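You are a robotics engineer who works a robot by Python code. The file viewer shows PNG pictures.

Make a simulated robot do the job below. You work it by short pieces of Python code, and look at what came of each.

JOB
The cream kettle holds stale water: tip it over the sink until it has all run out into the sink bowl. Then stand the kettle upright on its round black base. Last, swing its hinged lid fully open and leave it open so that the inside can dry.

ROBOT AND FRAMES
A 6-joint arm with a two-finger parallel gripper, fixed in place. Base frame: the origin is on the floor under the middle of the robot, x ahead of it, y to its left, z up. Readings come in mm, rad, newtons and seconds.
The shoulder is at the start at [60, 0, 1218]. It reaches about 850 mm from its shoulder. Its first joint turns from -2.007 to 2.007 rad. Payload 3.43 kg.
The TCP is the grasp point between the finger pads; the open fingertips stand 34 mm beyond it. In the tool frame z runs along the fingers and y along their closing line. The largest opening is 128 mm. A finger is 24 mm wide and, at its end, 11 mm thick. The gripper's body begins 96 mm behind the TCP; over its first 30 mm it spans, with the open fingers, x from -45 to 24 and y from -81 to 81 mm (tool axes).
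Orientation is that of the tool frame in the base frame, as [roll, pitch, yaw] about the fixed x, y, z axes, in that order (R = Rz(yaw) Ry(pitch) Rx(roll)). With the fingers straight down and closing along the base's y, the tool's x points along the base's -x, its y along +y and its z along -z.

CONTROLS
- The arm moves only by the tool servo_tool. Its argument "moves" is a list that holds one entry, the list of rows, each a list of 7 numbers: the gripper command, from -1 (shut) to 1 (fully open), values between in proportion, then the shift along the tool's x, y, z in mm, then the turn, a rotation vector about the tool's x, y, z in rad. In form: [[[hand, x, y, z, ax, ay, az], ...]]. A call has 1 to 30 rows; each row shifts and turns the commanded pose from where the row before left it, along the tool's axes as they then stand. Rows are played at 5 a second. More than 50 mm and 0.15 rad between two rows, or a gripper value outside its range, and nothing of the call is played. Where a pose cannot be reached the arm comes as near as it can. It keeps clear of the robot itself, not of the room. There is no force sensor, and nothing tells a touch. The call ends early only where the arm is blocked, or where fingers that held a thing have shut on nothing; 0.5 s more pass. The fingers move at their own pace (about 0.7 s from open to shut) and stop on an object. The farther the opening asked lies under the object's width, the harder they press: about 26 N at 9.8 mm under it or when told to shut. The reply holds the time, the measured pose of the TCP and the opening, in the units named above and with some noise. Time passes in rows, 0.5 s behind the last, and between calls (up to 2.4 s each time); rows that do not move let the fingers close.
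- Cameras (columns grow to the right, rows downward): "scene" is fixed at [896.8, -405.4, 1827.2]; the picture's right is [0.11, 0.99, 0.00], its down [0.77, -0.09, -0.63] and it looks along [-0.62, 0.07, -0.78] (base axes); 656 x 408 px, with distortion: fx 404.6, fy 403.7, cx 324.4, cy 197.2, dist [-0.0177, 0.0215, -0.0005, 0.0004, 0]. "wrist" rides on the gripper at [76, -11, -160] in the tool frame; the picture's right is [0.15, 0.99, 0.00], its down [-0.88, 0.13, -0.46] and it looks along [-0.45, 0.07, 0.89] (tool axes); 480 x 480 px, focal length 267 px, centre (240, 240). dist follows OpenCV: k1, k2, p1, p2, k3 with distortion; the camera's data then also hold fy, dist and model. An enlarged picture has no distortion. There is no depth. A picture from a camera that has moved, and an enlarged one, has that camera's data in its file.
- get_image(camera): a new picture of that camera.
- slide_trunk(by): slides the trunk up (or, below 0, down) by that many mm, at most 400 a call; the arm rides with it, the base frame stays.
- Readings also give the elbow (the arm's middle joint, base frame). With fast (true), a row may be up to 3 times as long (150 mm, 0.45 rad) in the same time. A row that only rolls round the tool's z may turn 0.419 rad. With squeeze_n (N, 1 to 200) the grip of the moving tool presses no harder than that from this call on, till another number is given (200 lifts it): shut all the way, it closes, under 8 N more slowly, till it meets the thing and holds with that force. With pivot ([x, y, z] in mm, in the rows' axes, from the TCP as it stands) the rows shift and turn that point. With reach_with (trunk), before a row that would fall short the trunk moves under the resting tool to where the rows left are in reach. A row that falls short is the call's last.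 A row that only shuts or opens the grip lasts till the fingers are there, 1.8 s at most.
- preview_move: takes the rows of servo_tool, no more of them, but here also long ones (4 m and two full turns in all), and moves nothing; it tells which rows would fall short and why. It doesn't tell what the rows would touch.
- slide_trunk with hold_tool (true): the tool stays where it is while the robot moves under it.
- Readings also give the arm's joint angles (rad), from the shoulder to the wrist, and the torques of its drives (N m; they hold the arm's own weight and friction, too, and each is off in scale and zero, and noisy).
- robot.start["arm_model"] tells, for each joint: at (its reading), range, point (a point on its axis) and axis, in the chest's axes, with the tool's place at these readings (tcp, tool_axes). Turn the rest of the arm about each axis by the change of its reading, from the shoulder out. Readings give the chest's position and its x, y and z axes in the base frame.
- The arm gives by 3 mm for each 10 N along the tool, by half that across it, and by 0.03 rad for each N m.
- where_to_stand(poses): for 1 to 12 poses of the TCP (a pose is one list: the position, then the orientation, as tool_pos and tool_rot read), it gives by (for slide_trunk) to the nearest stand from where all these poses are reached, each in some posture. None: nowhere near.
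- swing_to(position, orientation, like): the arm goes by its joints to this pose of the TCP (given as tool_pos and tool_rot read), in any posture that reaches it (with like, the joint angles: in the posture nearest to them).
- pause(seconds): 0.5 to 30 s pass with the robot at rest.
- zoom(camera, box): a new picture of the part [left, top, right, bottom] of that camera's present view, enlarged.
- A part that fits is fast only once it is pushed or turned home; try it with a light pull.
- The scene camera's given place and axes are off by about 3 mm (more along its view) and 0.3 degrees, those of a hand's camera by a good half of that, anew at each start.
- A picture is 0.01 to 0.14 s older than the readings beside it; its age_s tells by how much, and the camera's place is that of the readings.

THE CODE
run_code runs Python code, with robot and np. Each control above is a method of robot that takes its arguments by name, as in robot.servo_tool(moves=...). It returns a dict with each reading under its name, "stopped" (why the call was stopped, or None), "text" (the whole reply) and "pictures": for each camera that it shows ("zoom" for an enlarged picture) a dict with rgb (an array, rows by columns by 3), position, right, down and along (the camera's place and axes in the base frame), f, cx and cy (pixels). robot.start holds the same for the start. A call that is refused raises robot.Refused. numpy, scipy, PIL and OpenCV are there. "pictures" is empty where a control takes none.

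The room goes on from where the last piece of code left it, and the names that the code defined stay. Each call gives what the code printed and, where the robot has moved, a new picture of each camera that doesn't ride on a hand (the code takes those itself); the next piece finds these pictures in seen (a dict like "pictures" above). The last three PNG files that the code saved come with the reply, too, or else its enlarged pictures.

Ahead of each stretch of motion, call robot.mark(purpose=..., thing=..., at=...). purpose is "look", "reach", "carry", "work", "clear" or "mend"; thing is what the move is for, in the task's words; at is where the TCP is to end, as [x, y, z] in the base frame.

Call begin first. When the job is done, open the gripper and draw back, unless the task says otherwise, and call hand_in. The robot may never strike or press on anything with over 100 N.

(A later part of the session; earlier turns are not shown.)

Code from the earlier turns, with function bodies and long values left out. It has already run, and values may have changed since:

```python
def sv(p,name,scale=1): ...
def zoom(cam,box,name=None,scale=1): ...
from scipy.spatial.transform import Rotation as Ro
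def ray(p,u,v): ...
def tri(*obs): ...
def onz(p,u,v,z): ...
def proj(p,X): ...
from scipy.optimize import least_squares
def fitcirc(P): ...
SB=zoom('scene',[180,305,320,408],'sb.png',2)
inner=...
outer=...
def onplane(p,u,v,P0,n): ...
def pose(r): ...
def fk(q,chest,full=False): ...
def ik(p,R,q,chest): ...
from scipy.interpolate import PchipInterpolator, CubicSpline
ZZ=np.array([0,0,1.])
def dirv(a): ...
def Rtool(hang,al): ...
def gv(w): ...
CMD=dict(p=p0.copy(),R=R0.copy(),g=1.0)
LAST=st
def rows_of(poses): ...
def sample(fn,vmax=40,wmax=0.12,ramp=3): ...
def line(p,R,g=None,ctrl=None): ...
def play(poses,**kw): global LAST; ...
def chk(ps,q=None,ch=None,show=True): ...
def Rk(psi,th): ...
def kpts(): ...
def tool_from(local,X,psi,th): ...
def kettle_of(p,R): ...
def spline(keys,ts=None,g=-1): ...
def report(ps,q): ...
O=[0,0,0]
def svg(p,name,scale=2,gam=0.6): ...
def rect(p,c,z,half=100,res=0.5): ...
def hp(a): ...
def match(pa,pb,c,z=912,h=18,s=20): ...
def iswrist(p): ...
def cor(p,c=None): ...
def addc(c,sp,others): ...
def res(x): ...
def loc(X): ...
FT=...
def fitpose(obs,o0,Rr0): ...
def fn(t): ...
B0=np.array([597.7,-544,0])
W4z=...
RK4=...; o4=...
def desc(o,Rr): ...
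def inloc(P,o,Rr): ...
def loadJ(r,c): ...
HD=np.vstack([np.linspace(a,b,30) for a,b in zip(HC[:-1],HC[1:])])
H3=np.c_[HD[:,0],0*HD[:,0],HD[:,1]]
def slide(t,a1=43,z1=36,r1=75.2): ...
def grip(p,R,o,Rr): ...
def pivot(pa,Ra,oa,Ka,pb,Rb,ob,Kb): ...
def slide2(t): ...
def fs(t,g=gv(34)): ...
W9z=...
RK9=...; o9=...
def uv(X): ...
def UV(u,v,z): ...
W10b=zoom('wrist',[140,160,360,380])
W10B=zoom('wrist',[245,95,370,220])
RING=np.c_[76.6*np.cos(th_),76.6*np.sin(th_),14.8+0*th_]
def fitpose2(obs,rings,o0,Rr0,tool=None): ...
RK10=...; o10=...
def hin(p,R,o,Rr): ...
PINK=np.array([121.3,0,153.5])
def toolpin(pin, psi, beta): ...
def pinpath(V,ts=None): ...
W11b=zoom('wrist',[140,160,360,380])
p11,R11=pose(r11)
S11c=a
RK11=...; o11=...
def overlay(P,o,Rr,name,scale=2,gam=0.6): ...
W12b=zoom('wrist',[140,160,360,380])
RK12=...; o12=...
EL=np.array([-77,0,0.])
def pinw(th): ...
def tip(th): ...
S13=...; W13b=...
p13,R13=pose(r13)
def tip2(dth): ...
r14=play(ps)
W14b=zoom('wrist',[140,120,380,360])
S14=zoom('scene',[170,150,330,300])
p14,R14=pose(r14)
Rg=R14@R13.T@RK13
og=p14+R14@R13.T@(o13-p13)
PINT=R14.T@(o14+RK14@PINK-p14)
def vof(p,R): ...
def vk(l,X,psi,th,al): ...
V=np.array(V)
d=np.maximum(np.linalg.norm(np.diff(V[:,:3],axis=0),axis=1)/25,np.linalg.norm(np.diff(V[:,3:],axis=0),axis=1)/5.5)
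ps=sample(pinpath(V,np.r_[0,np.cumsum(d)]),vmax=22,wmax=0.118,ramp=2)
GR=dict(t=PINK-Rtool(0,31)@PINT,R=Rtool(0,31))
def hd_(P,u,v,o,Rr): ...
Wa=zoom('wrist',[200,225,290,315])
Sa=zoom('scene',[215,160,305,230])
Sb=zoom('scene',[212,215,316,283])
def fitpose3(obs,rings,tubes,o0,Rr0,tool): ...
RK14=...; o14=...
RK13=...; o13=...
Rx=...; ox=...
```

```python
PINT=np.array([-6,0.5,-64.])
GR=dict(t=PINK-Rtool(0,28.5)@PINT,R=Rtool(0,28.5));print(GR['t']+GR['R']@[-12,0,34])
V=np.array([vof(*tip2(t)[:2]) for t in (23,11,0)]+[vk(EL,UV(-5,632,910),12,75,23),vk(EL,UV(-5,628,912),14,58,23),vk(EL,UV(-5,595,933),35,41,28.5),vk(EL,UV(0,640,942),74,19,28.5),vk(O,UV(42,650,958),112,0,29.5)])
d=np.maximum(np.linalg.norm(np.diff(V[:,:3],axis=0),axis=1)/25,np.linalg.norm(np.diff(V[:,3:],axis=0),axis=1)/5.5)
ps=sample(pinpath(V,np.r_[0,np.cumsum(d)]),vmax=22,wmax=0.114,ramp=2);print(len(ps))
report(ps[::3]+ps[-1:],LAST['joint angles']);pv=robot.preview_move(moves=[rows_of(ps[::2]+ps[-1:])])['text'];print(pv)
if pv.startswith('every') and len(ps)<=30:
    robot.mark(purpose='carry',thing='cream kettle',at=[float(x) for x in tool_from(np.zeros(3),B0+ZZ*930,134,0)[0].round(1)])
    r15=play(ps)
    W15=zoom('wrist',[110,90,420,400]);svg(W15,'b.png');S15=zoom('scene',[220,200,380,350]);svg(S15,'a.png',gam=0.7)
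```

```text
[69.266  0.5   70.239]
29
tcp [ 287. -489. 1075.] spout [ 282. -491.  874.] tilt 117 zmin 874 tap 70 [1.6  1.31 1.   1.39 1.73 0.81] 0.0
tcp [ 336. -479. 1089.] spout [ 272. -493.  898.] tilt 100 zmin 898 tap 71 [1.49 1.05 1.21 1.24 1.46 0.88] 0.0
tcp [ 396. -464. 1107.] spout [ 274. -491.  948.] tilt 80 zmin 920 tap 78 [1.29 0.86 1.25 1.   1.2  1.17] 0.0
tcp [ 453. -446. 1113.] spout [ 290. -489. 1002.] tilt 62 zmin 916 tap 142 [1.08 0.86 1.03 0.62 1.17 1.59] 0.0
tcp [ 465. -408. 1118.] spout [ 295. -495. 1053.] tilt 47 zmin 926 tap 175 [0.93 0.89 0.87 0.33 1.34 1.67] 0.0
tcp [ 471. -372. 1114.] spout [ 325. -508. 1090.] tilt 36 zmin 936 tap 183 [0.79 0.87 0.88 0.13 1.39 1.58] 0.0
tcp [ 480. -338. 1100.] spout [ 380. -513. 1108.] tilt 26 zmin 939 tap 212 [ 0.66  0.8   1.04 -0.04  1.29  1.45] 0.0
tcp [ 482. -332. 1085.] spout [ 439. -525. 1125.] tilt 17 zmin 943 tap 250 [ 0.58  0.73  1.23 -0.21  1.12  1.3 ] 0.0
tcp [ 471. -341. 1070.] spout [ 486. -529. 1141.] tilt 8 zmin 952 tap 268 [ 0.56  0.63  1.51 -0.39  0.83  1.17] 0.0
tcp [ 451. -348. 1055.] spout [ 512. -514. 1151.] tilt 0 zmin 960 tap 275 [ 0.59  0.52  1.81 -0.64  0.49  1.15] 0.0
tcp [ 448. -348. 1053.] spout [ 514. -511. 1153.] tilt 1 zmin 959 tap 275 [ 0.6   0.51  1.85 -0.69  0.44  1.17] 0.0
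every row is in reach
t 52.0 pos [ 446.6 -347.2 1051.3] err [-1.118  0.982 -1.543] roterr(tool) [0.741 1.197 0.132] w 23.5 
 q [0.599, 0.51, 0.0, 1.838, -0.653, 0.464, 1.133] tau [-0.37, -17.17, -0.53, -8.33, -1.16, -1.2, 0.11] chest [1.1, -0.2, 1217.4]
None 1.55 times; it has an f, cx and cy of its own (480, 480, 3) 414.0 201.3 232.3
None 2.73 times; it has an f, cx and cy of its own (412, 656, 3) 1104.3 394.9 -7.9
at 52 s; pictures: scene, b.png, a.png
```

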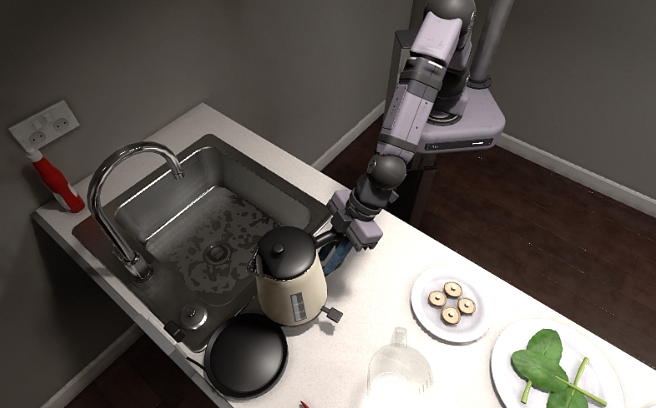

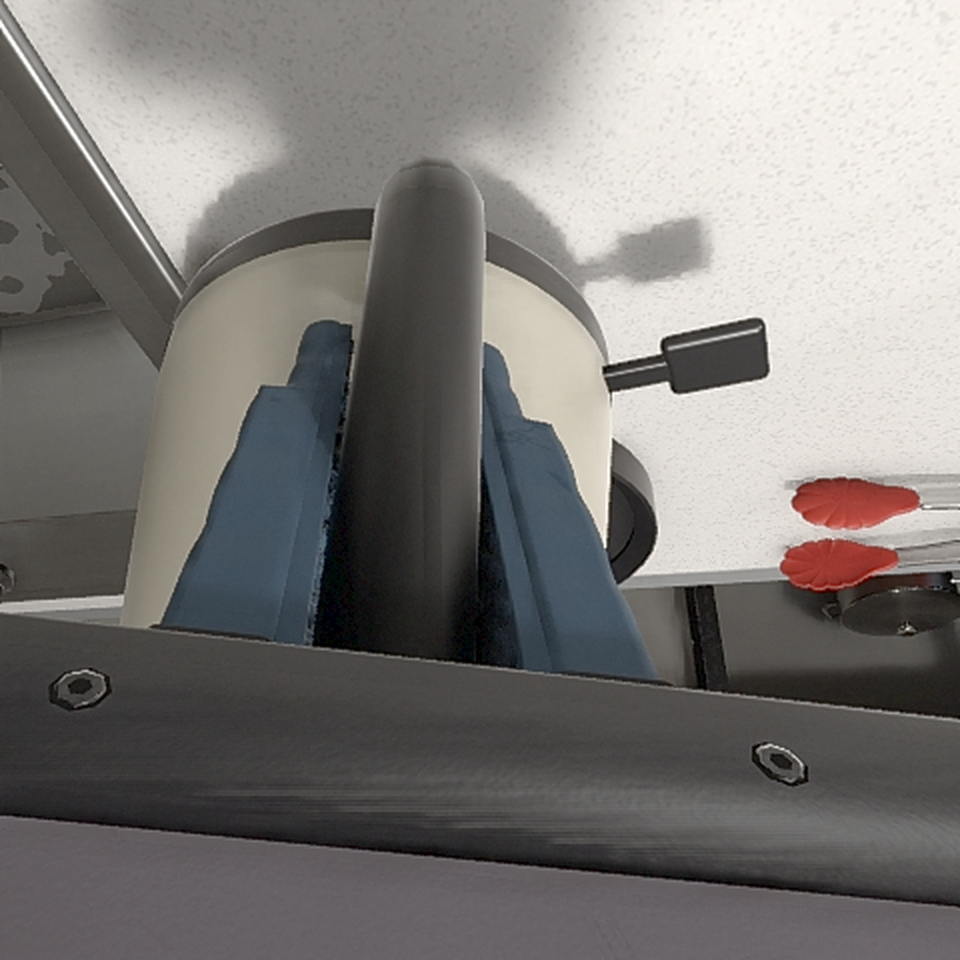

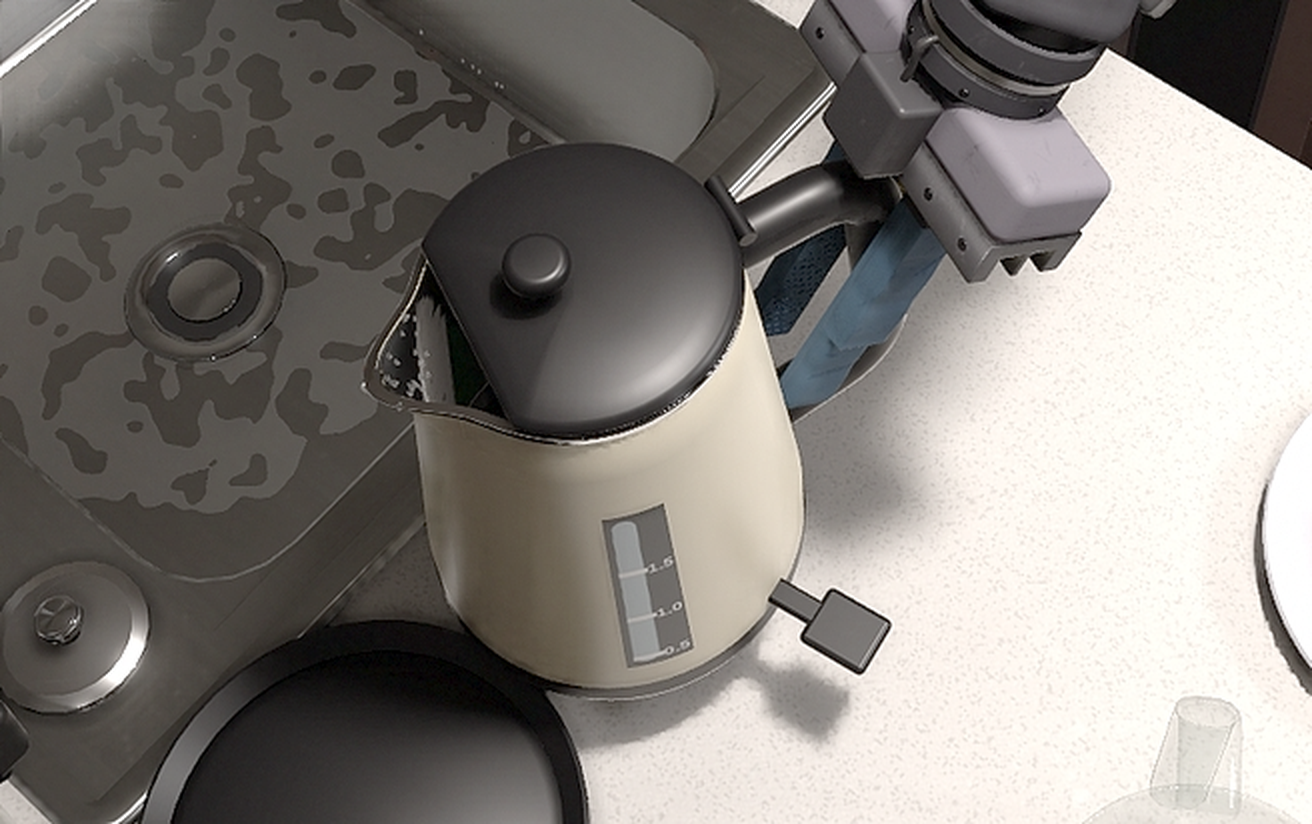

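```python
p15,R15=pose(r15);og,Rg=kettle_of(p15,R15)
o15,RK15=fitpose([(S15,'sw1',889/2,623/2),(S15,'sw2',863/2,671/2),(S15,'h1',713/2,181/2),(S15,'h2',748/2,238/2),(S15,'c1',422/2,245/2),(S15,'c2',516/2,426/2),(S15,'kn',535/2,258/2),(W15,'sw1',762/2,323/2),(W15,'sw2',768/2,374/2)],og,Rg);desc(o15,RK15);grip(p15,R15,o15,RK15);print(R15.T@(o15+RK15@PINK-p15))
print('tau',np.array(r15['joint torques'])[[1,3,4,5]],'hand',loadJ(r15,p15-R15[:,2]*130)[[1,3,4,5]],'com',loadJ(r15,o15+RK15@[8,0,60])[[1,3,4,5]])
a=zoom('scene',[242,240,290,285]);svg(a,'a.png',gam=0.4)
svg(W10B,'b.png',gam=0.45)
SB2=zoom('scene',[180,305,320,408]);svg(SB2,'c.png',gam=0.5)
```

```text
res [0.7 0.8 0.5 0.4 1.4 0.9 0.6 0.3 0.3]
origin [ 480.611 -434.366  953.392] psi 111.0 tilt 0.9 roll 0.2 front z 952.1959664720737 back z 954.5885972044541
tcp in kettle [95.094  0.884 96.42 ] tip corner [68.028  0.794 72.6  ] alpha 29.211821771559606
[ -4.993   0.741 -62.611]
tau [-17.17  -8.33  -1.16  -1.2 ] hand [-0.464 -0.288 -0.024 -0.023] com [-0.586 -0.41  -0.084 -0.084]
None 9.10 times; it has an f, cx and cy of its own (412, 656, 3) 3681.1 859.9 -390.4
None 3.96 times; it has an f, cx and cy of its own (412, 656, 3) 1600.4 623.7 -428.3
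at 52 s; pictures: a.png, b.png, c.png
```

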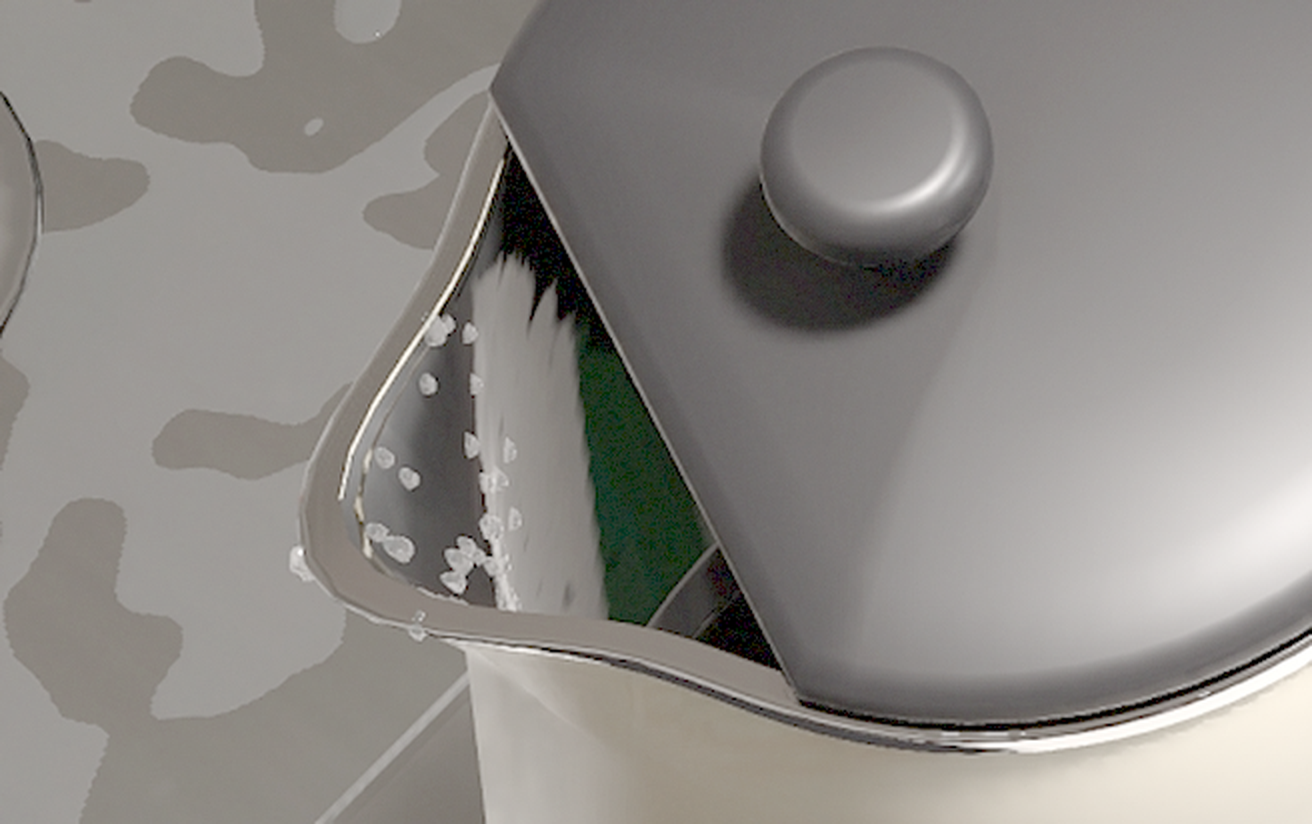

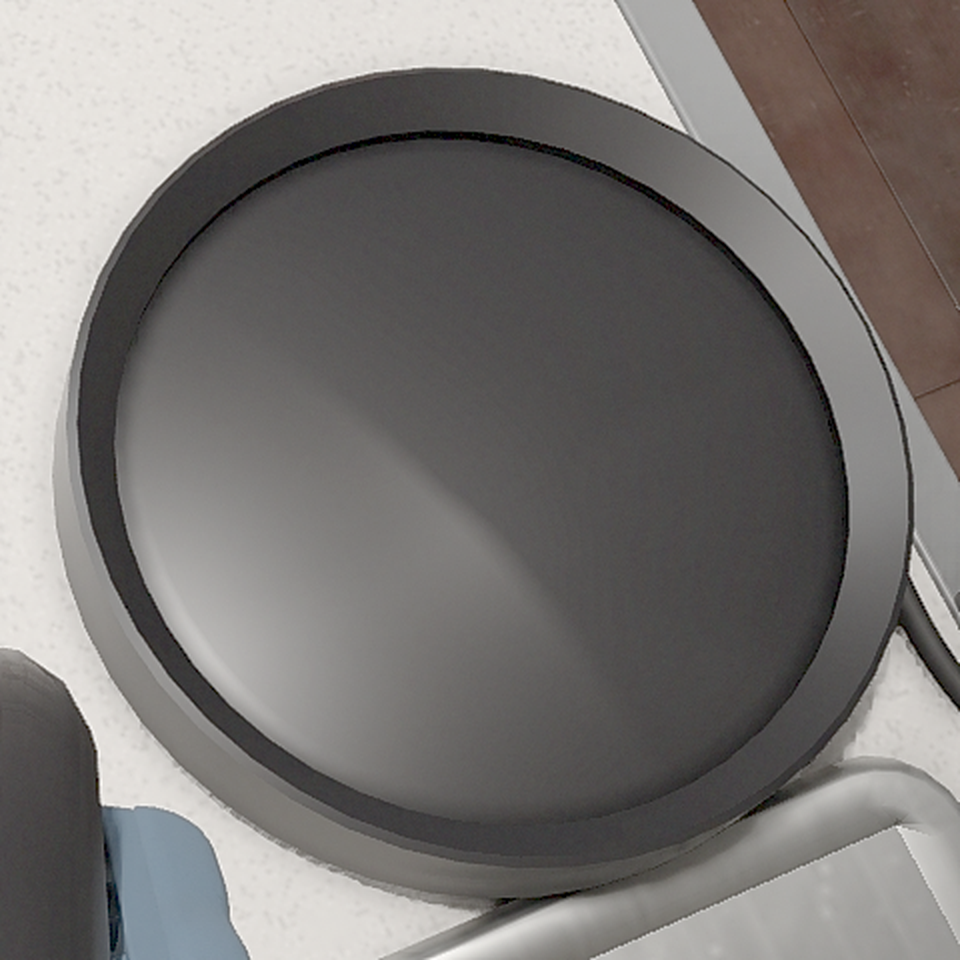

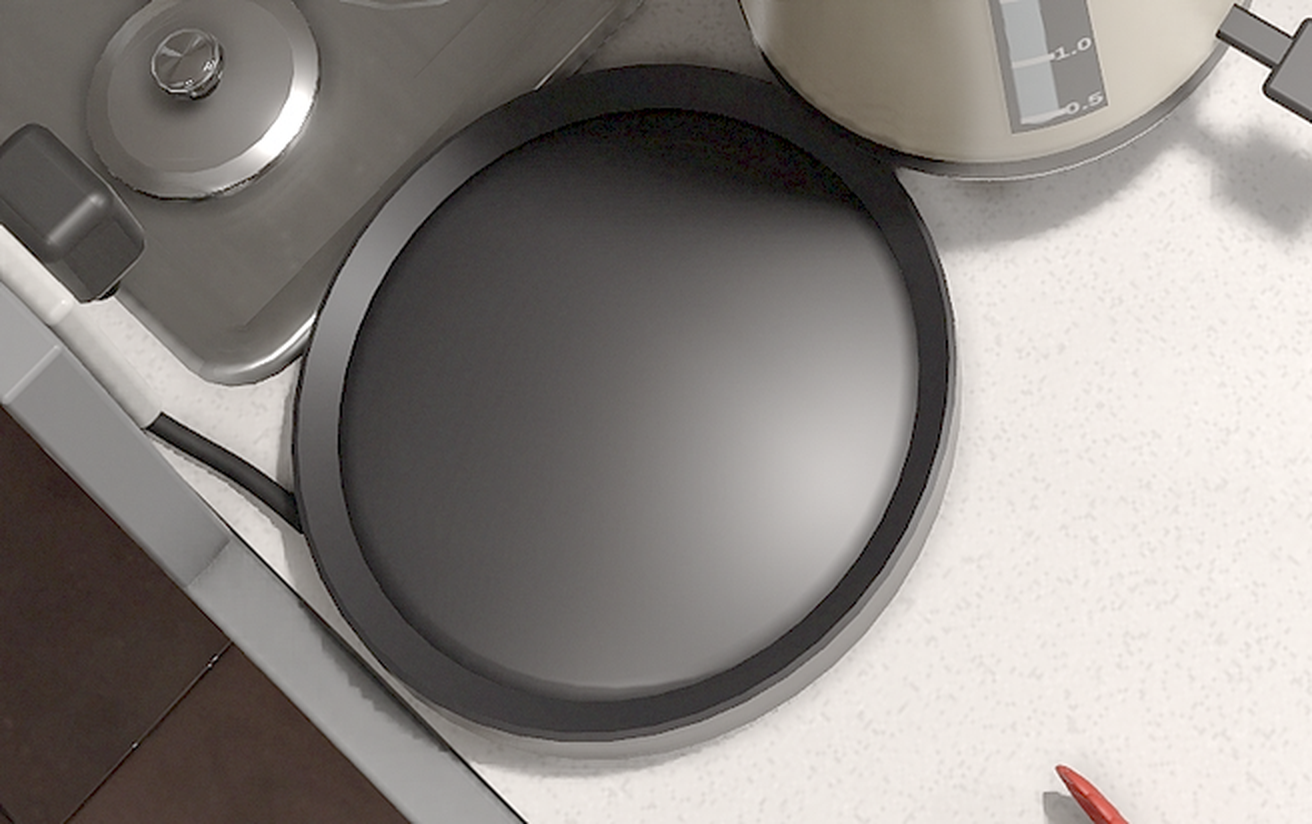

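```python
in2=[(440,131),(600,163),(740,257),(820,380),(848,510),(810,670),(700,780),(520,823),(350,785),(210,685),(130,540),(120,390),(180,258),(300,162)]
out2=[(450,70),(620,103),(770,205),(870,340),(911,500),(885,650),(790,775),(540,856),(330,808),(170,680),(90,520),(85,350),(150,205),(290,101)]
for z in (924,927,930,933,936,939):
    print(z,'in',fitcirc([onz(cor(SB),u/2,v/2,z) for u,v in inner])[:2],fitcirc([onz(cor(W10B),u/2,v/2,z) for u,v in in2])[:2],'out',fitcirc([onz(cor(SB),u/2,v/2,z) for u,v in outer])[:2],fitcirc([onz(cor(W10B),u/2,v/2,z) for u,v in out2])[:2])
print('panel top corner',tri((cor(W14b),928/2,231/2),(cor(SB),230/2,537/2)),tri((cor(W14b),928/2,231/2),(cor(SB),57/2,347/2)))
```

```text
924 in (array([ 595.443, -544.814]), np.float64(79.6)) (array([ 598.553, -545.699]), np.float64(79.5)) out (array([ 593.711, -545.92 ]), np.float64(90.0)) (array([ 603.389, -546.99 ]), np.float64(90.7))
927 in (array([ 596.443, -544.348]), np.float64(79.4)) (array([ 596.559, -545.209]), np.float64(78.9)) out (array([ 594.716, -545.451]), np.float64(89.7)) (array([ 601.357, -546.49 ]), np.float64(90.0))
930 in (array([ 597.442, -543.883]), np.float64(79.1)) (array([ 594.565, -544.72 ]), np.float64(78.3)) out (array([ 595.721, -544.983]), np.float64(89.4)) (array([ 599.326, -545.991]), np.float64(89.3))
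933 in (array([ 598.442, -543.418]), np.float64(78.8)) (array([ 592.572, -544.23 ]), np.float64(77.7)) out (array([ 596.726, -544.514]), np.float64(89.1)) (array([ 597.294, -545.491]), np.float64(88.6))
936 in (array([ 599.441, -542.953]), np.float64(78.6)) (array([ 590.578, -543.74 ]), np.float64(77.1)) out (array([ 597.732, -544.045]), np.float64(88.8)) (array([ 595.263, -544.991]), np.float64(87.9))
939 in (array([ 600.44 , -542.488]), np.float64(78.3)) (array([ 588.584, -543.25 ]), np.float64(76.4)) out (array([ 598.737, -543.576]), np.float64(88.5)) (array([ 593.232, -544.491]), np.float64(87.2))
panel top corner (array([ 654.25 , -641.16 , 1056.384]), [25.2, 25.2]) (array([ 618.706, -655.848, 1069.057]), [0.1, 0.1])
at 52 s; pictures: none, as the robot has not moved
```

```python
B0=np.array([596.7,-544.8,0]);GR=dict(t=np.array([95.3,0.8,96.0]),R=Rtool(0,29.2))
p,R=tool_from(np.zeros(3),B0+ZZ*947,134.5,-0.8)
ps=sample(line(p,R,-1,ctrl=CMD['p']+(p-CMD['p'])*[.8,.8,0]+ZZ*8),vmax=22,ramp=3)
pv=robot.preview_move(moves=[rows_of(ps)])['text'];print(pv,len(ps));chk(ps[-1:])
if pv.startswith('every'):
    robot.mark(purpose='carry',thing='cream kettle',at=[float(x) for x in (p-ZZ*21).round(1)])
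    r16=play(ps)
    W16=zoom('wrist',[110,90,420,400]);svg(W16,'b.png');S16=zoom('scene',[160,280,330,408]);svg(S16,'a.png',gam=0.6)
```

```text
every row is in reach 10
[ 528. -476. 1042.] [ 0.795  0.92   0.     1.137  0.001  0.561 -0.001] 0.0
t 55.6 pos [ 527.5 -478.1 1040.5] err [-0.9   -1.661 -1.16 ] roterr(tool) [-0.021  0.321  0.023] w 23.5 
 q [0.798, 0.923, 0.0, 1.131, 0.009, 0.569, -0.01] tau [-1.2, -22.52, -0.48, -10.02, -0.19, -2.64, 0.11] chest [1.4, -0.3, 1217.4]
None 1.55 times; it has an f, cx and cy of its own (480, 480, 3) 414.0 201.3 232.3
None 3.18 times; it has an f, cx and cy of its own (412, 656, 3) 1288.3 582.0 -264.4
at 56 s; pictures: scene, b.png, a.png
```

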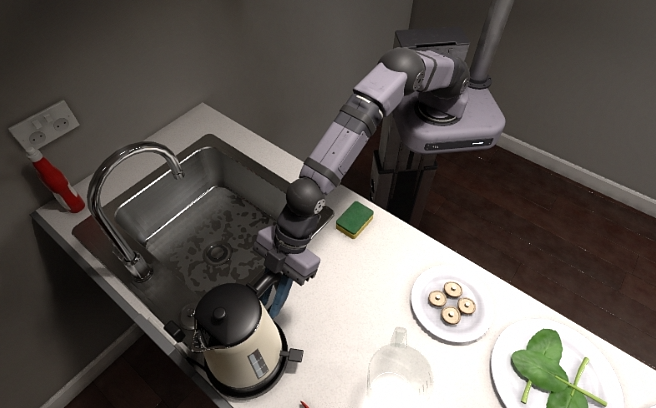

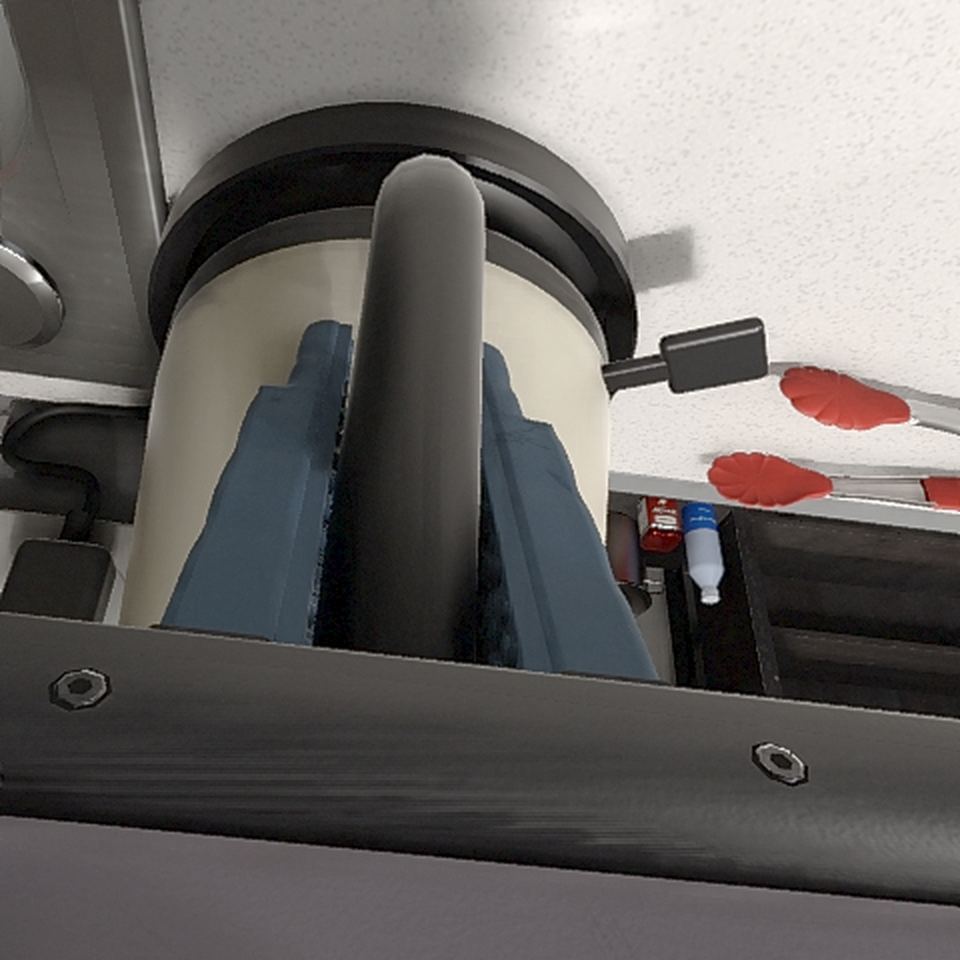

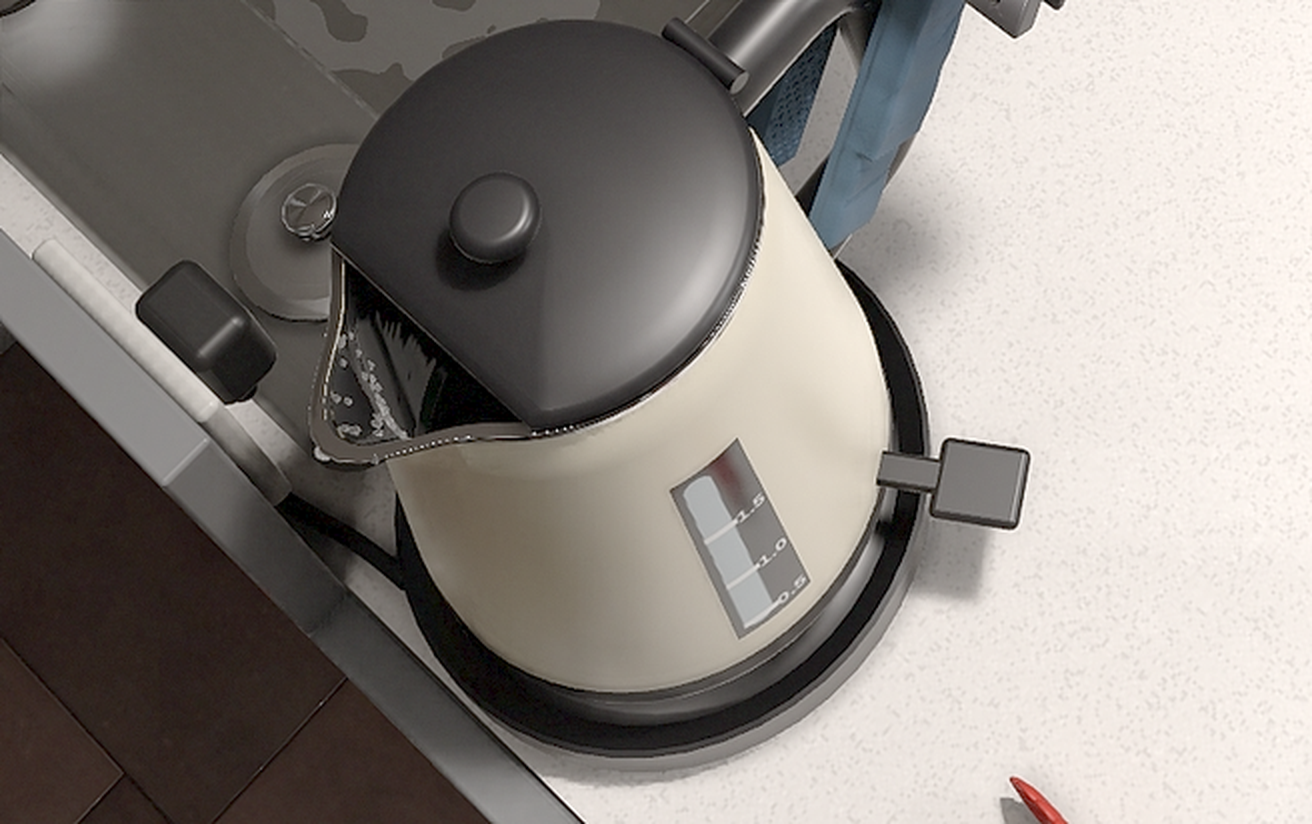

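```python
p16,R16=pose(r16);og,Rg=kettle_of(p16,R16);desc(og,Rg)
o16,RK16=fitpose([(S16,'sw1',1028/2,452/2),(S16,'sw2',1017/2,526/2),(S16,'h1',671/2,27/2),(S16,'h2',740/2,81/2),(S16,'c1',333/2,245/2),(S16,'c2',529/2,424/2),(S16,'kn',493/2,209/2),(W16,'sw1',762/2,323/2),(W16,'sw2',767/2,374/2)],og,Rg);desc(o16,RK16)
z=o16[2]+14.8
print(fitcirc([onz(cor(S16),u/2,v/2,z) for u,v in [(440,595),(480,648),(540,682),(620,693),(700,680),(770,645),(830,585),(865,530)]]+[onz(cor(W16),u/2,v/2,z) for u,v in [(185,305),(230,268),(290,246),(360,240),(495,261),(550,294),(595,350)]]))
print(fitcirc([onz(cor(W16),u/2,v/2,911) for u,v in [(165,222),(200,172),(260,128),(330,105),(400,102),(480,118),(550,152),(600,200),(630,260)]]))
```

```text
origin [ 595.451 -546.06   945.301] psi 134.5 tilt -0.5 roll -0.0 front z 945.9365074820035 back z 944.6652045101476
res [0.2 0.7 0.7 0.3 0.5 0.8 0.6 0.4 0.4]
origin [ 594.87  -545.817  946.895] psi 133.8 tilt -0.4 roll -0.3 front z 947.4390414704741 back z 946.3514495372891
(array([ 596.907, -545.72 ]), np.float64(77.5), array([-0.2,  0.6,  0.1, -0.8, -0.3,  0.2,  0.1,  0.9,  0.3,  0.2, -0.1, -0.9,  0.7,  0. , -0.9]))
(array([ 600.859, -549.402]), np.float64(91.4), array([ 0.6, -0.8, -0.4,  0.3,  0.3,  0.1,  0.1, -0.4,  0.1]))
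at 56 s; pictures: none, as the robot has not moved
```

```python
p,R=tool_from(np.zeros(3),B0+[0.5,0.6,922.5],134.5,-0.2)
robot.mark(purpose='carry',thing='cream kettle',at=[float(x) for x in p.round(1)])
r17=play(sample(line(p,R,-1),vmax=7,ramp=2))
W17=zoom('wrist',[110,90,420,400]);svg(W17,'b.png',gam=0.5);S17=zoom('scene',[160,280,330,408]);svg(S17,'a.png',gam=0.5)
```

```text
t 57.0 pos [ 528.4 -477.6 1022.4] err [-1.198 -1.051  4.233] roterr(tool) [ 0.364 -0.452 -0.224] w 23.5 
 q [0.791, 0.958, 0.0, 1.133, -0.014, 0.531, 0.012] tau [-1.24, -18.11, -0.54, -6.99, 0.17, -1.56, 0.12] chest [-0.7, 0.5, 1218.6]
None 1.55 times; it has an f, cx and cy of its own (480, 480, 3) 414.0 201.3 232.3
None 3.18 times; it has an f, cx and cy of its own (412, 656, 3) 1288.3 582.0 -264.4
at 57 s; pictures: scene, b.png, a.png
```

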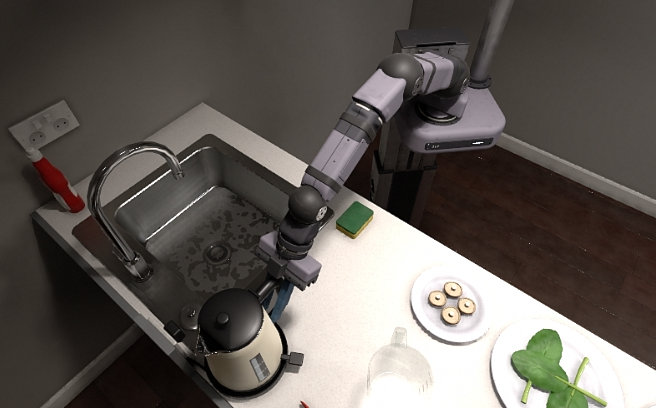

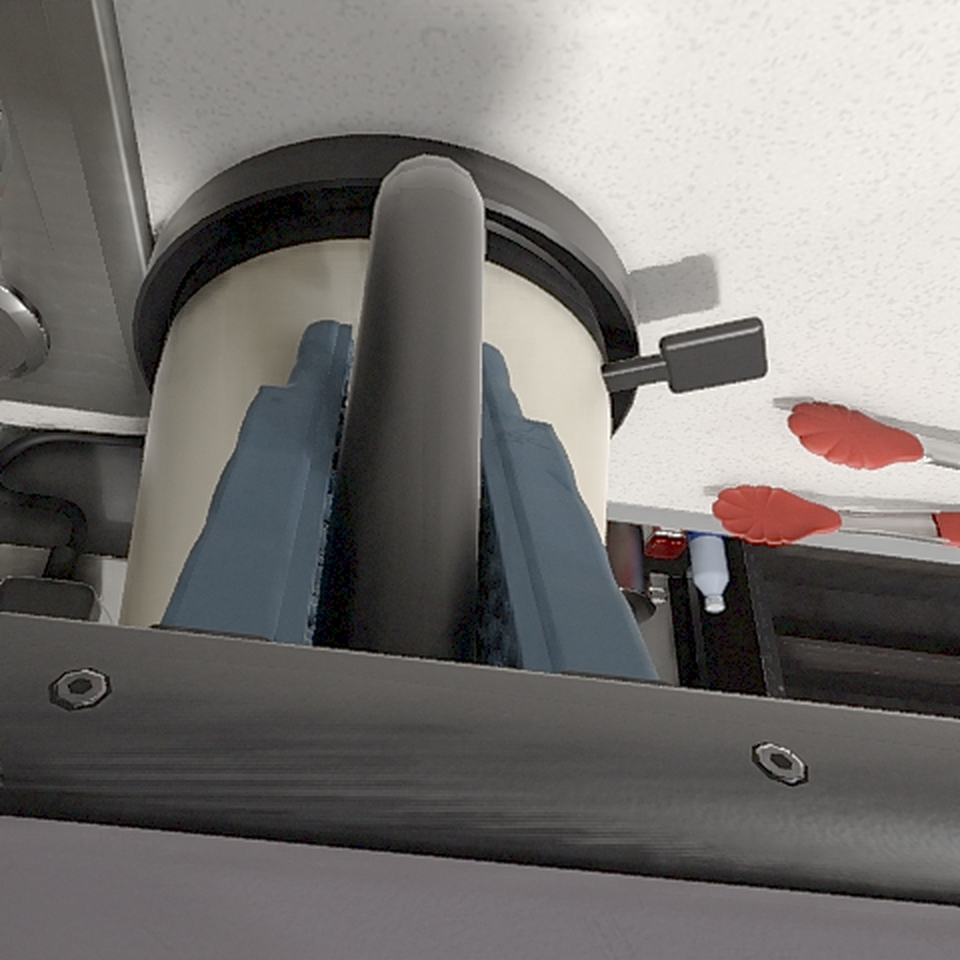

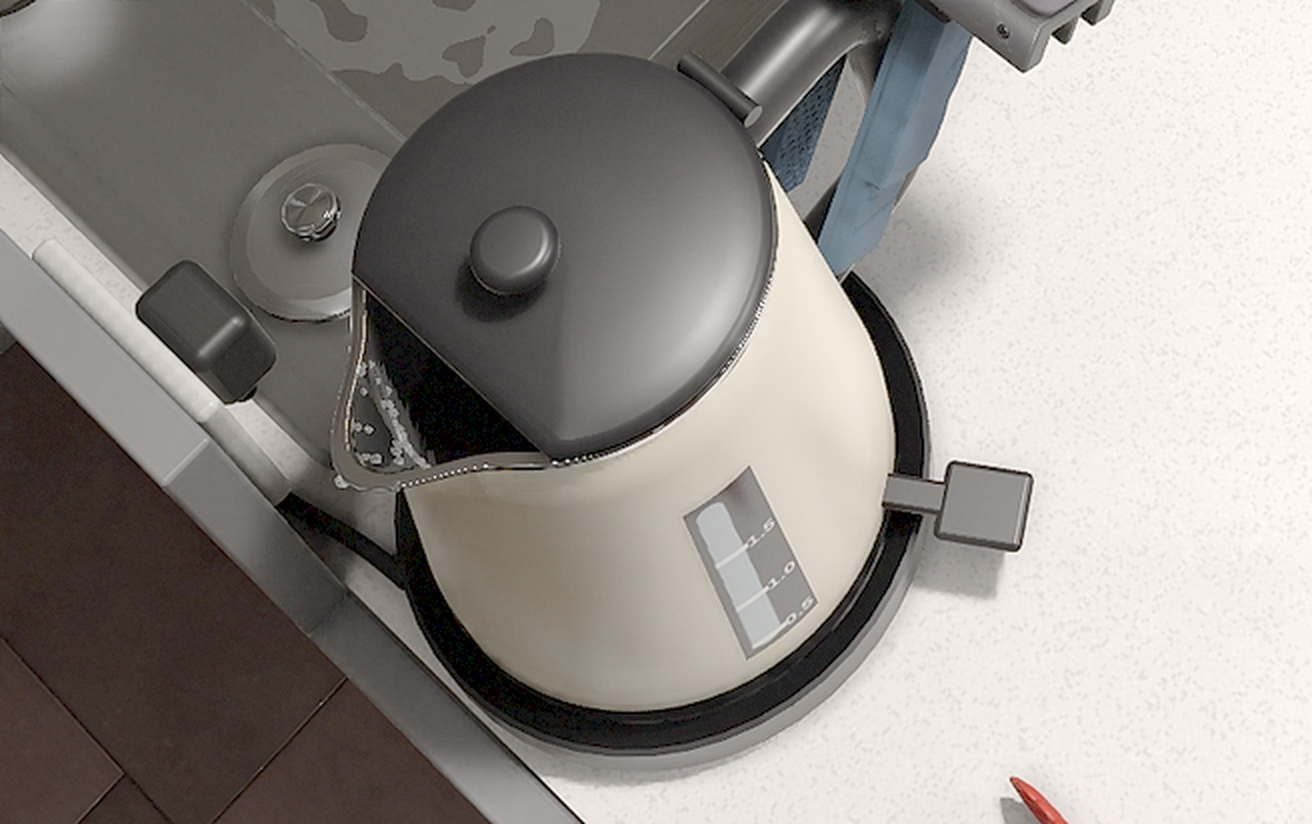

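```python
p17,R17=pose(r17)
o17,RK17=fitpose([(S17,'sw1',1032/2,475/2),(S17,'sw2',1020/2,548/2),(S17,'h1',687/2,61/2),(S17,'h2',753/2,115/2),(S17,'c1',353/2,274/2),(S17,'c2',548/2,454/2),(S17,'kn',513/2,242/2),(W17,'sw1',761/2,322/2),(W17,'sw2',766/2,373/2)],o16,RK16);desc(o17,RK17)
HK=np.degrees(np.arctan2(544.8,60-596.7));OB=np.array([596.3,-545.2,926.5]);RB=Rk(HK,0);print(HK)
KT=np.array([4,0,28.]);KN=np.array([-12.7,0,216.5])
k0=RB.T@(CMD['p']+CMD['R']@KT-OB);kp=KN-Rtool(0,48)[:,2]*32;print(k0,kp)
V=np.array([np.r_[k0+[0,0,3],29.4],[95,0,135,32],[88,0,208,38],[52,0,242,44.5],np.r_[kp,48]])
f_=CubicSpline(np.r_[0,np.cumsum(np.linalg.norm(np.diff(V[:,:3],axis=0),axis=1))]/np.linalg.norm(np.diff(V[:,:3],axis=0),axis=1).sum(),V,bc_type='natural')
def fn(t):
    v=f_(t);R=Rtool(HK,v[3]);return OB+RB@v[:3]-R@KT,R,gv(48)
ps=[fn(0)]+sample(fn,vmax=32,ramp=2)
for p,R,g in ps: print(RB.T@(p+R@[-12,0,34]-OB),RB.T@(p+R@[12,0,34]-OB))
chk(ps[-1:]);pv=robot.preview_move(moves=[rows_of(ps)])['text'];print(pv)
if pv.startswith('every'):
    robot.mark(purpose='clear',thing='cream kettle',at=[float(x) for x in ps[0][0].round(1)])
    play(ps[:1])
    robot.mark(purpose='reach',thing='hinged lid',at=[float(x) for x in (OB+RB@KN-Rtool(HK,48)@KT).round(1)])
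    r18=play(ps[1:])
    W18=zoom('wrist',[140,120,340,320]);svg(W18,'b.png',gam=0.5);S18=zoom('scene',[160,280,330,408]);svg(S18,'a.png',gam=0.5)
    W18f=robot.get_image(camera='wrist')['pictures']['wrist'];svg(W18f,'c.png',gam=0.5)
```

```text
res [0.2 0.3 0.7 0.5 0.4 0.4 0.7 0.2 0.3]
origin [ 594.843 -545.398  926.606] psi 133.5 tilt -0.4 roll 0.1 front z 927.0840834502636 back z 926.1274437721364
134.57088568037642
[85.456 -0.649 65.309] [ 11.081   0.    237.912]
[68.571 -0.649 70.936] [89.48  -0.649 59.155]
[70.094 -0.533 80.444] [90.939 -0.533 68.548]
[73.066 -0.313 99.485] [93.774 -0.313 87.353]
[ 77.057  -0.057 128.204] [ 97.517  -0.057 115.658]
[ 79.918   0.051 157.254] [100.037   0.051 144.169]
[ 79.106   0.039 186.823] [ 98.715   0.039 172.985]
[ 70.424  -0.003 215.799] [ 89.247  -0.003 200.909]
[ 51.791  -0.006 240.218] [ 69.556  -0.006 224.081]
[ 24.267   0.002 250.591] [ 41.002   0.002 233.388]
[  5.214   0.001 248.024] [ 21.478   0.001 230.375]
[ -4.084  -0.    245.788] [ 11.975  -0.    227.952]
[ 576. -524. 1186.] [ 0.793  0.853  0.     0.943  0.001  0.508 -0.001] 0.0
every row is in reach
t 58.5 pos [ 528.9 -477.3 1020. ] err [-0.689 -0.742 -1.167] roterr(tool) [0.196 0.065 0.085] w 47.4 
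 q [0.792, 0.969, 0.0, 1.115, -0.005, 0.546, 0.005] tau [-0.66, -16.39, -0.5, -5.86, -0.1, -0.85, 0.06] chest [-0.7, 0.7, 1218.4]
t 61.0 pos [ 573.6 -524.6 1185.1] err [-2.199 -0.21  -1.02 ] roterr(tool) [ 0.136  0.273 -0.012] w 47.4 
 q [0.796, 0.852, 0.0, 0.942, 0.002, 0.515, -0.003] tau [-0.94, -16.62, -0.55, -6.44, -0.16, -1.17, 0.09] chest [-0.8, 0.7, 1218.4]
None 2.40 times; it has an f, cx and cy of its own (480, 480, 3) 641.6 240.0 288.0
None 3.18 times; it has an f, cx and cy of its own (412, 656, 3) 1288.3 582.0 -264.4
at 61 s; pictures: scene, b.png, a.png, c.png
```

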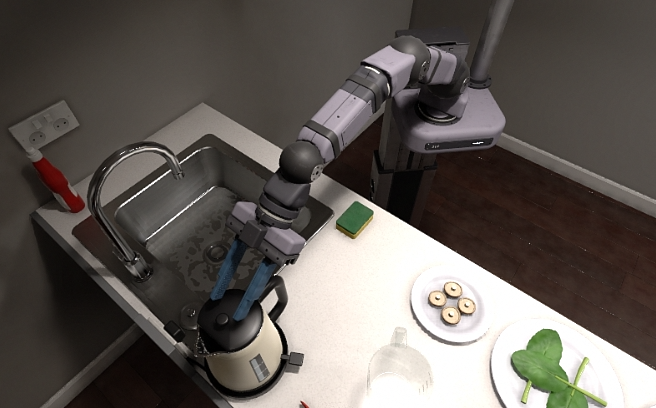

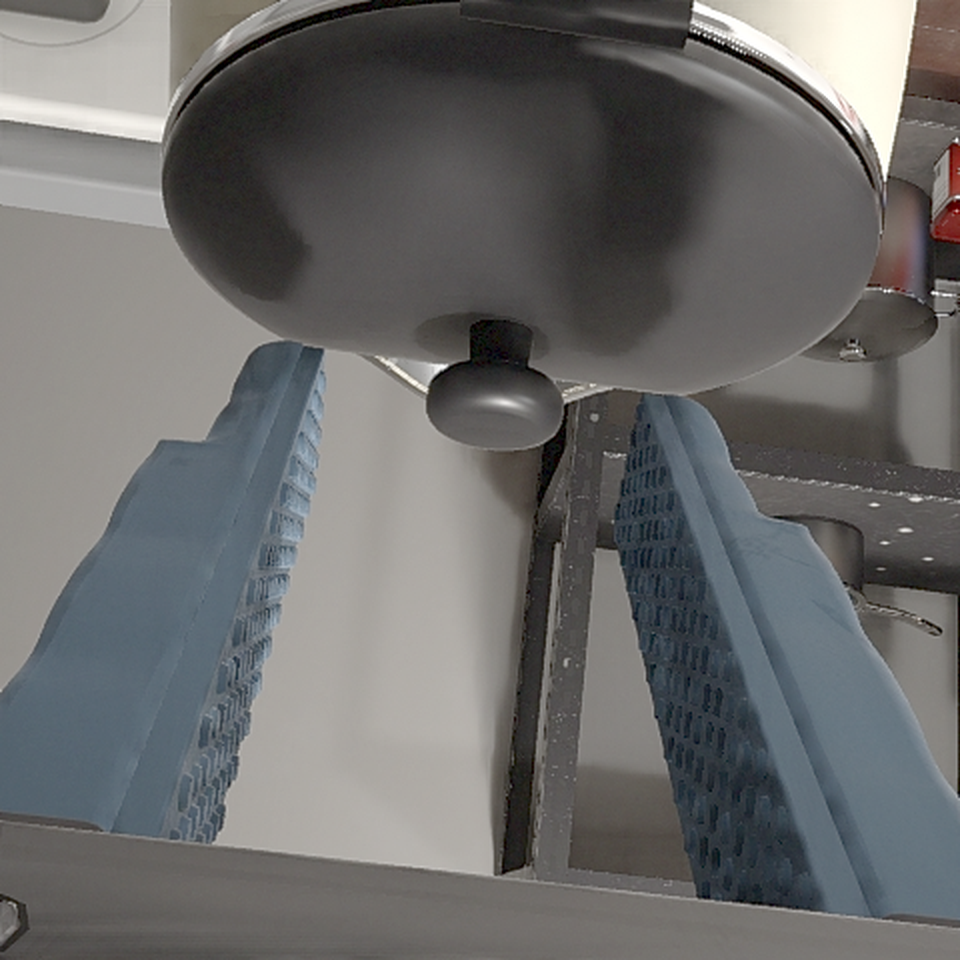

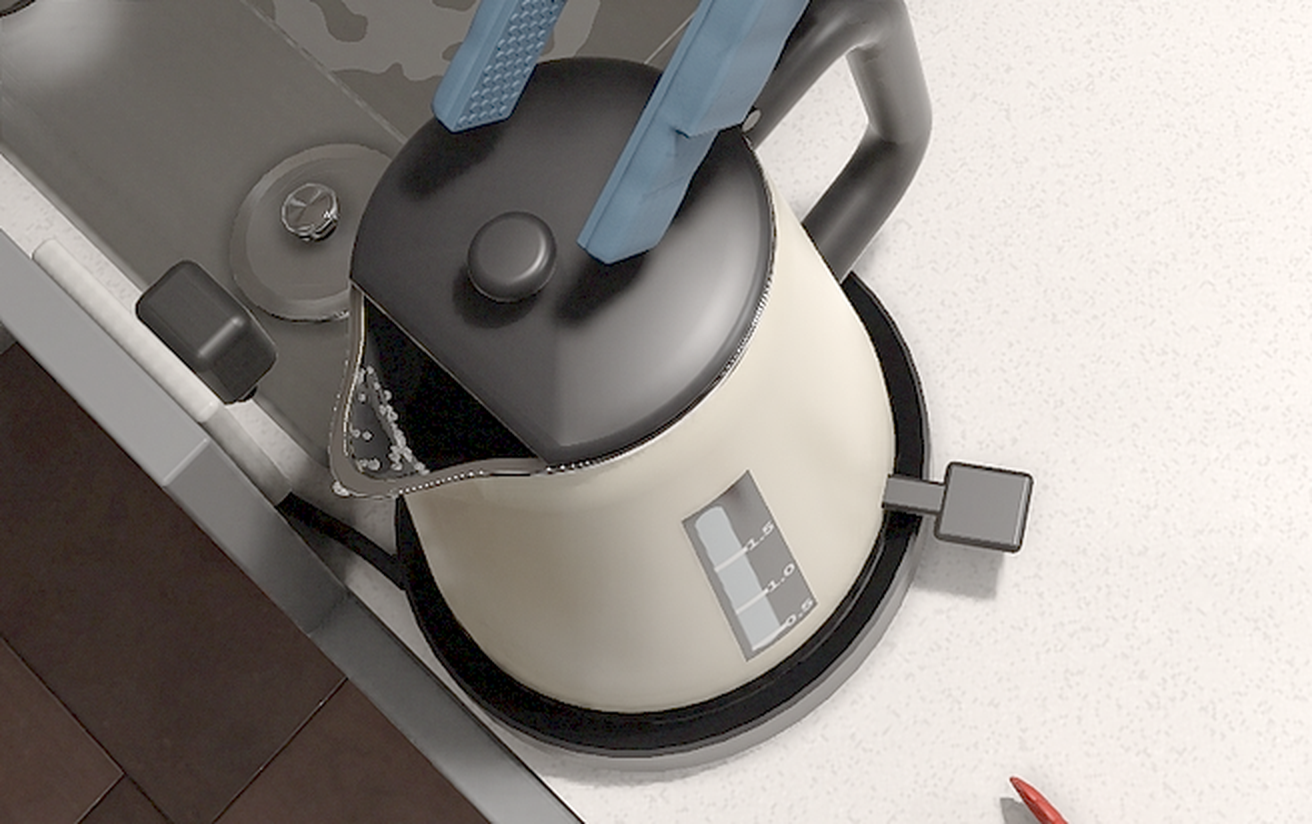

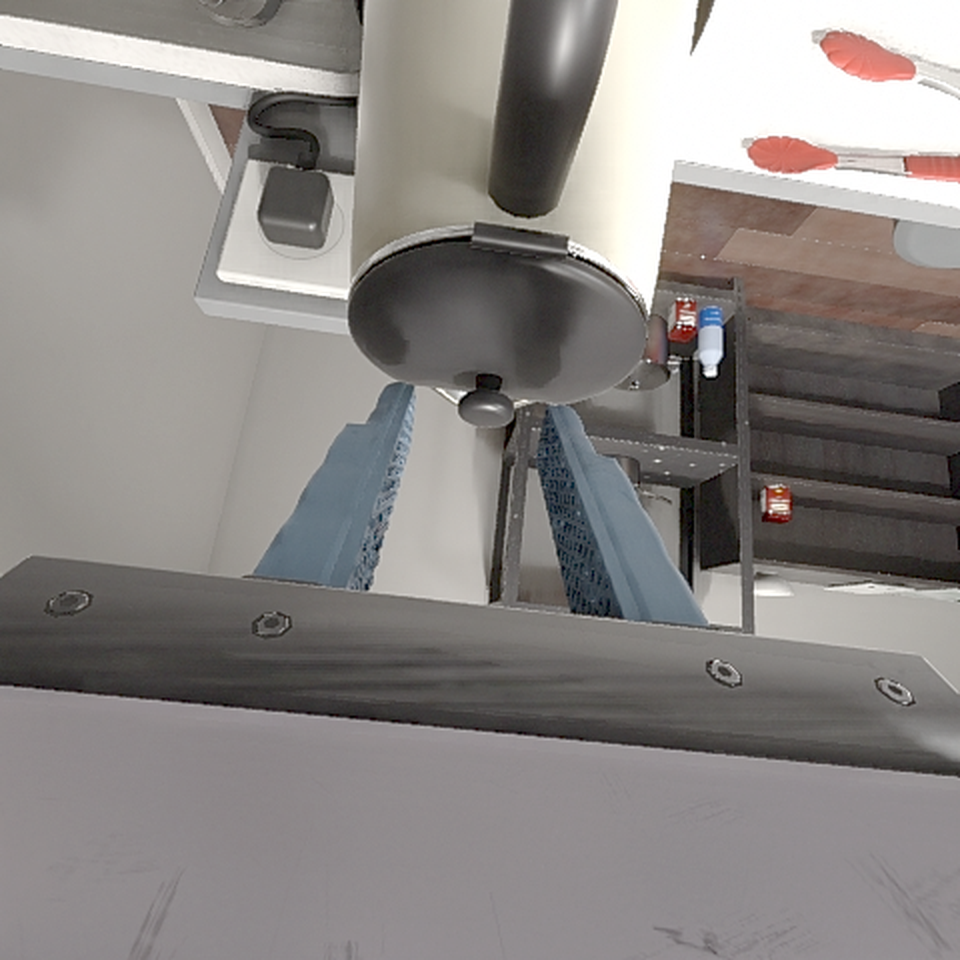

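```python
kc,e=tri((cor(W18),495/2,404/2),(cor(S18),512/2,256/2));print(kc,e,RB.T@(kc-OB))
print('neck base',RB.T@(onplane(cor(W18),502/2,333/2,kc,RB[:,0])-OB))
he,e=tri((cor(W18f),567/2,247/2),(cor(S18),751/2,120/2));print(he,e,RB.T@(he-OB))
print('other end',RB.T@(onz(cor(W18f),473/2,235/2,he[2])-OB))
p18,R18=pose(r18);print('knob in tool',R18.T@(kc-p18))
print('tip in tool',R18.T@(tri((cor(W18),325/2,348/2),(cor(S18),510/2,119/2))[0]-p18))
KNl=RB.T@(kc-OB);HGl=RB.T@(he-OB);HGl[1]=KNl[1]
def lidpose(phi,g=-1):
    k=HGl+Ro.from_euler('y',phi,degrees=True).apply(KNl-HGl);R=Rtool(HK,48+0.42*phi);return OB+RB@k-R@KT,R,g
pp=[lidpose(a) for a in range(0,125,10)];chk(pp);print(robot.preview_move(moves=[rows_of(pp)])['text'])
```

```text
[ 607.304 -552.609 1148.525] [0.3, 0.3] [-13.001  -2.64  222.025]
neck base [-13.001  -2.721 208.258]
[ 564.438 -490.239 1125.643] [0.6, 0.6] [ 61.514 -15.874 199.143]
other end [ 60.528  11.729 199.143]
knob in tool [-2.269  4.488 56.859]
tip in tool [ 10.838 -23.629  34.46 ]
[ 595. -540. 1170.] [ 0.789  1.004  0.     0.715 -0.005  0.585  0.007] 0.0
[ 590. -535. 1181.] [ 0.789  0.895  0.     0.928 -0.008  0.408  0.01 ] 0.0
[ 584. -529. 1191.] [ 0.789  0.809  0.     1.101 -0.014  0.247  0.016] 0.0
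[ 577. -521. 1200.] [ 0.789  0.737  0.     1.255 -0.041  0.093  0.043] 0.0
[ 568. -513. 1207.] [ 0.788  0.677  0.     1.394  0.069 -0.06  -0.066] 0.0
[ 559. -504. 1211.] [ 0.788  0.629  0.     1.522  0.021 -0.214 -0.019] 0.0
[ 549. -494. 1214.] [ 0.788  0.595  0.     1.638  0.013 -0.369 -0.011] 0.0
[ 539. -484. 1214.] [ 0.788  0.575  0.     1.743  0.01  -0.528 -0.007] 0.0
[ 529. -473. 1211.] [ 0.788  0.572  0.     1.835  0.008 -0.69  -0.006] 0.0
[ 520. -464. 1206.] [ 0.787  0.588  0.     1.911  0.007 -0.855 -0.004] 0.0
[ 510. -454. 1199.] [ 0.787  0.623  0.     1.969  0.007 -1.021 -0.003] 0.0
[ 502. -446. 1190.] [ 0.787  0.678  0.     2.006  0.006 -1.187 -0.003] 0.0
[ 495. -439. 1179.] [ 0.787  0.751  0.     2.02   0.006 -1.347 -0.002] 0.0
every row is in reach
at 61 s; pictures: scene
```

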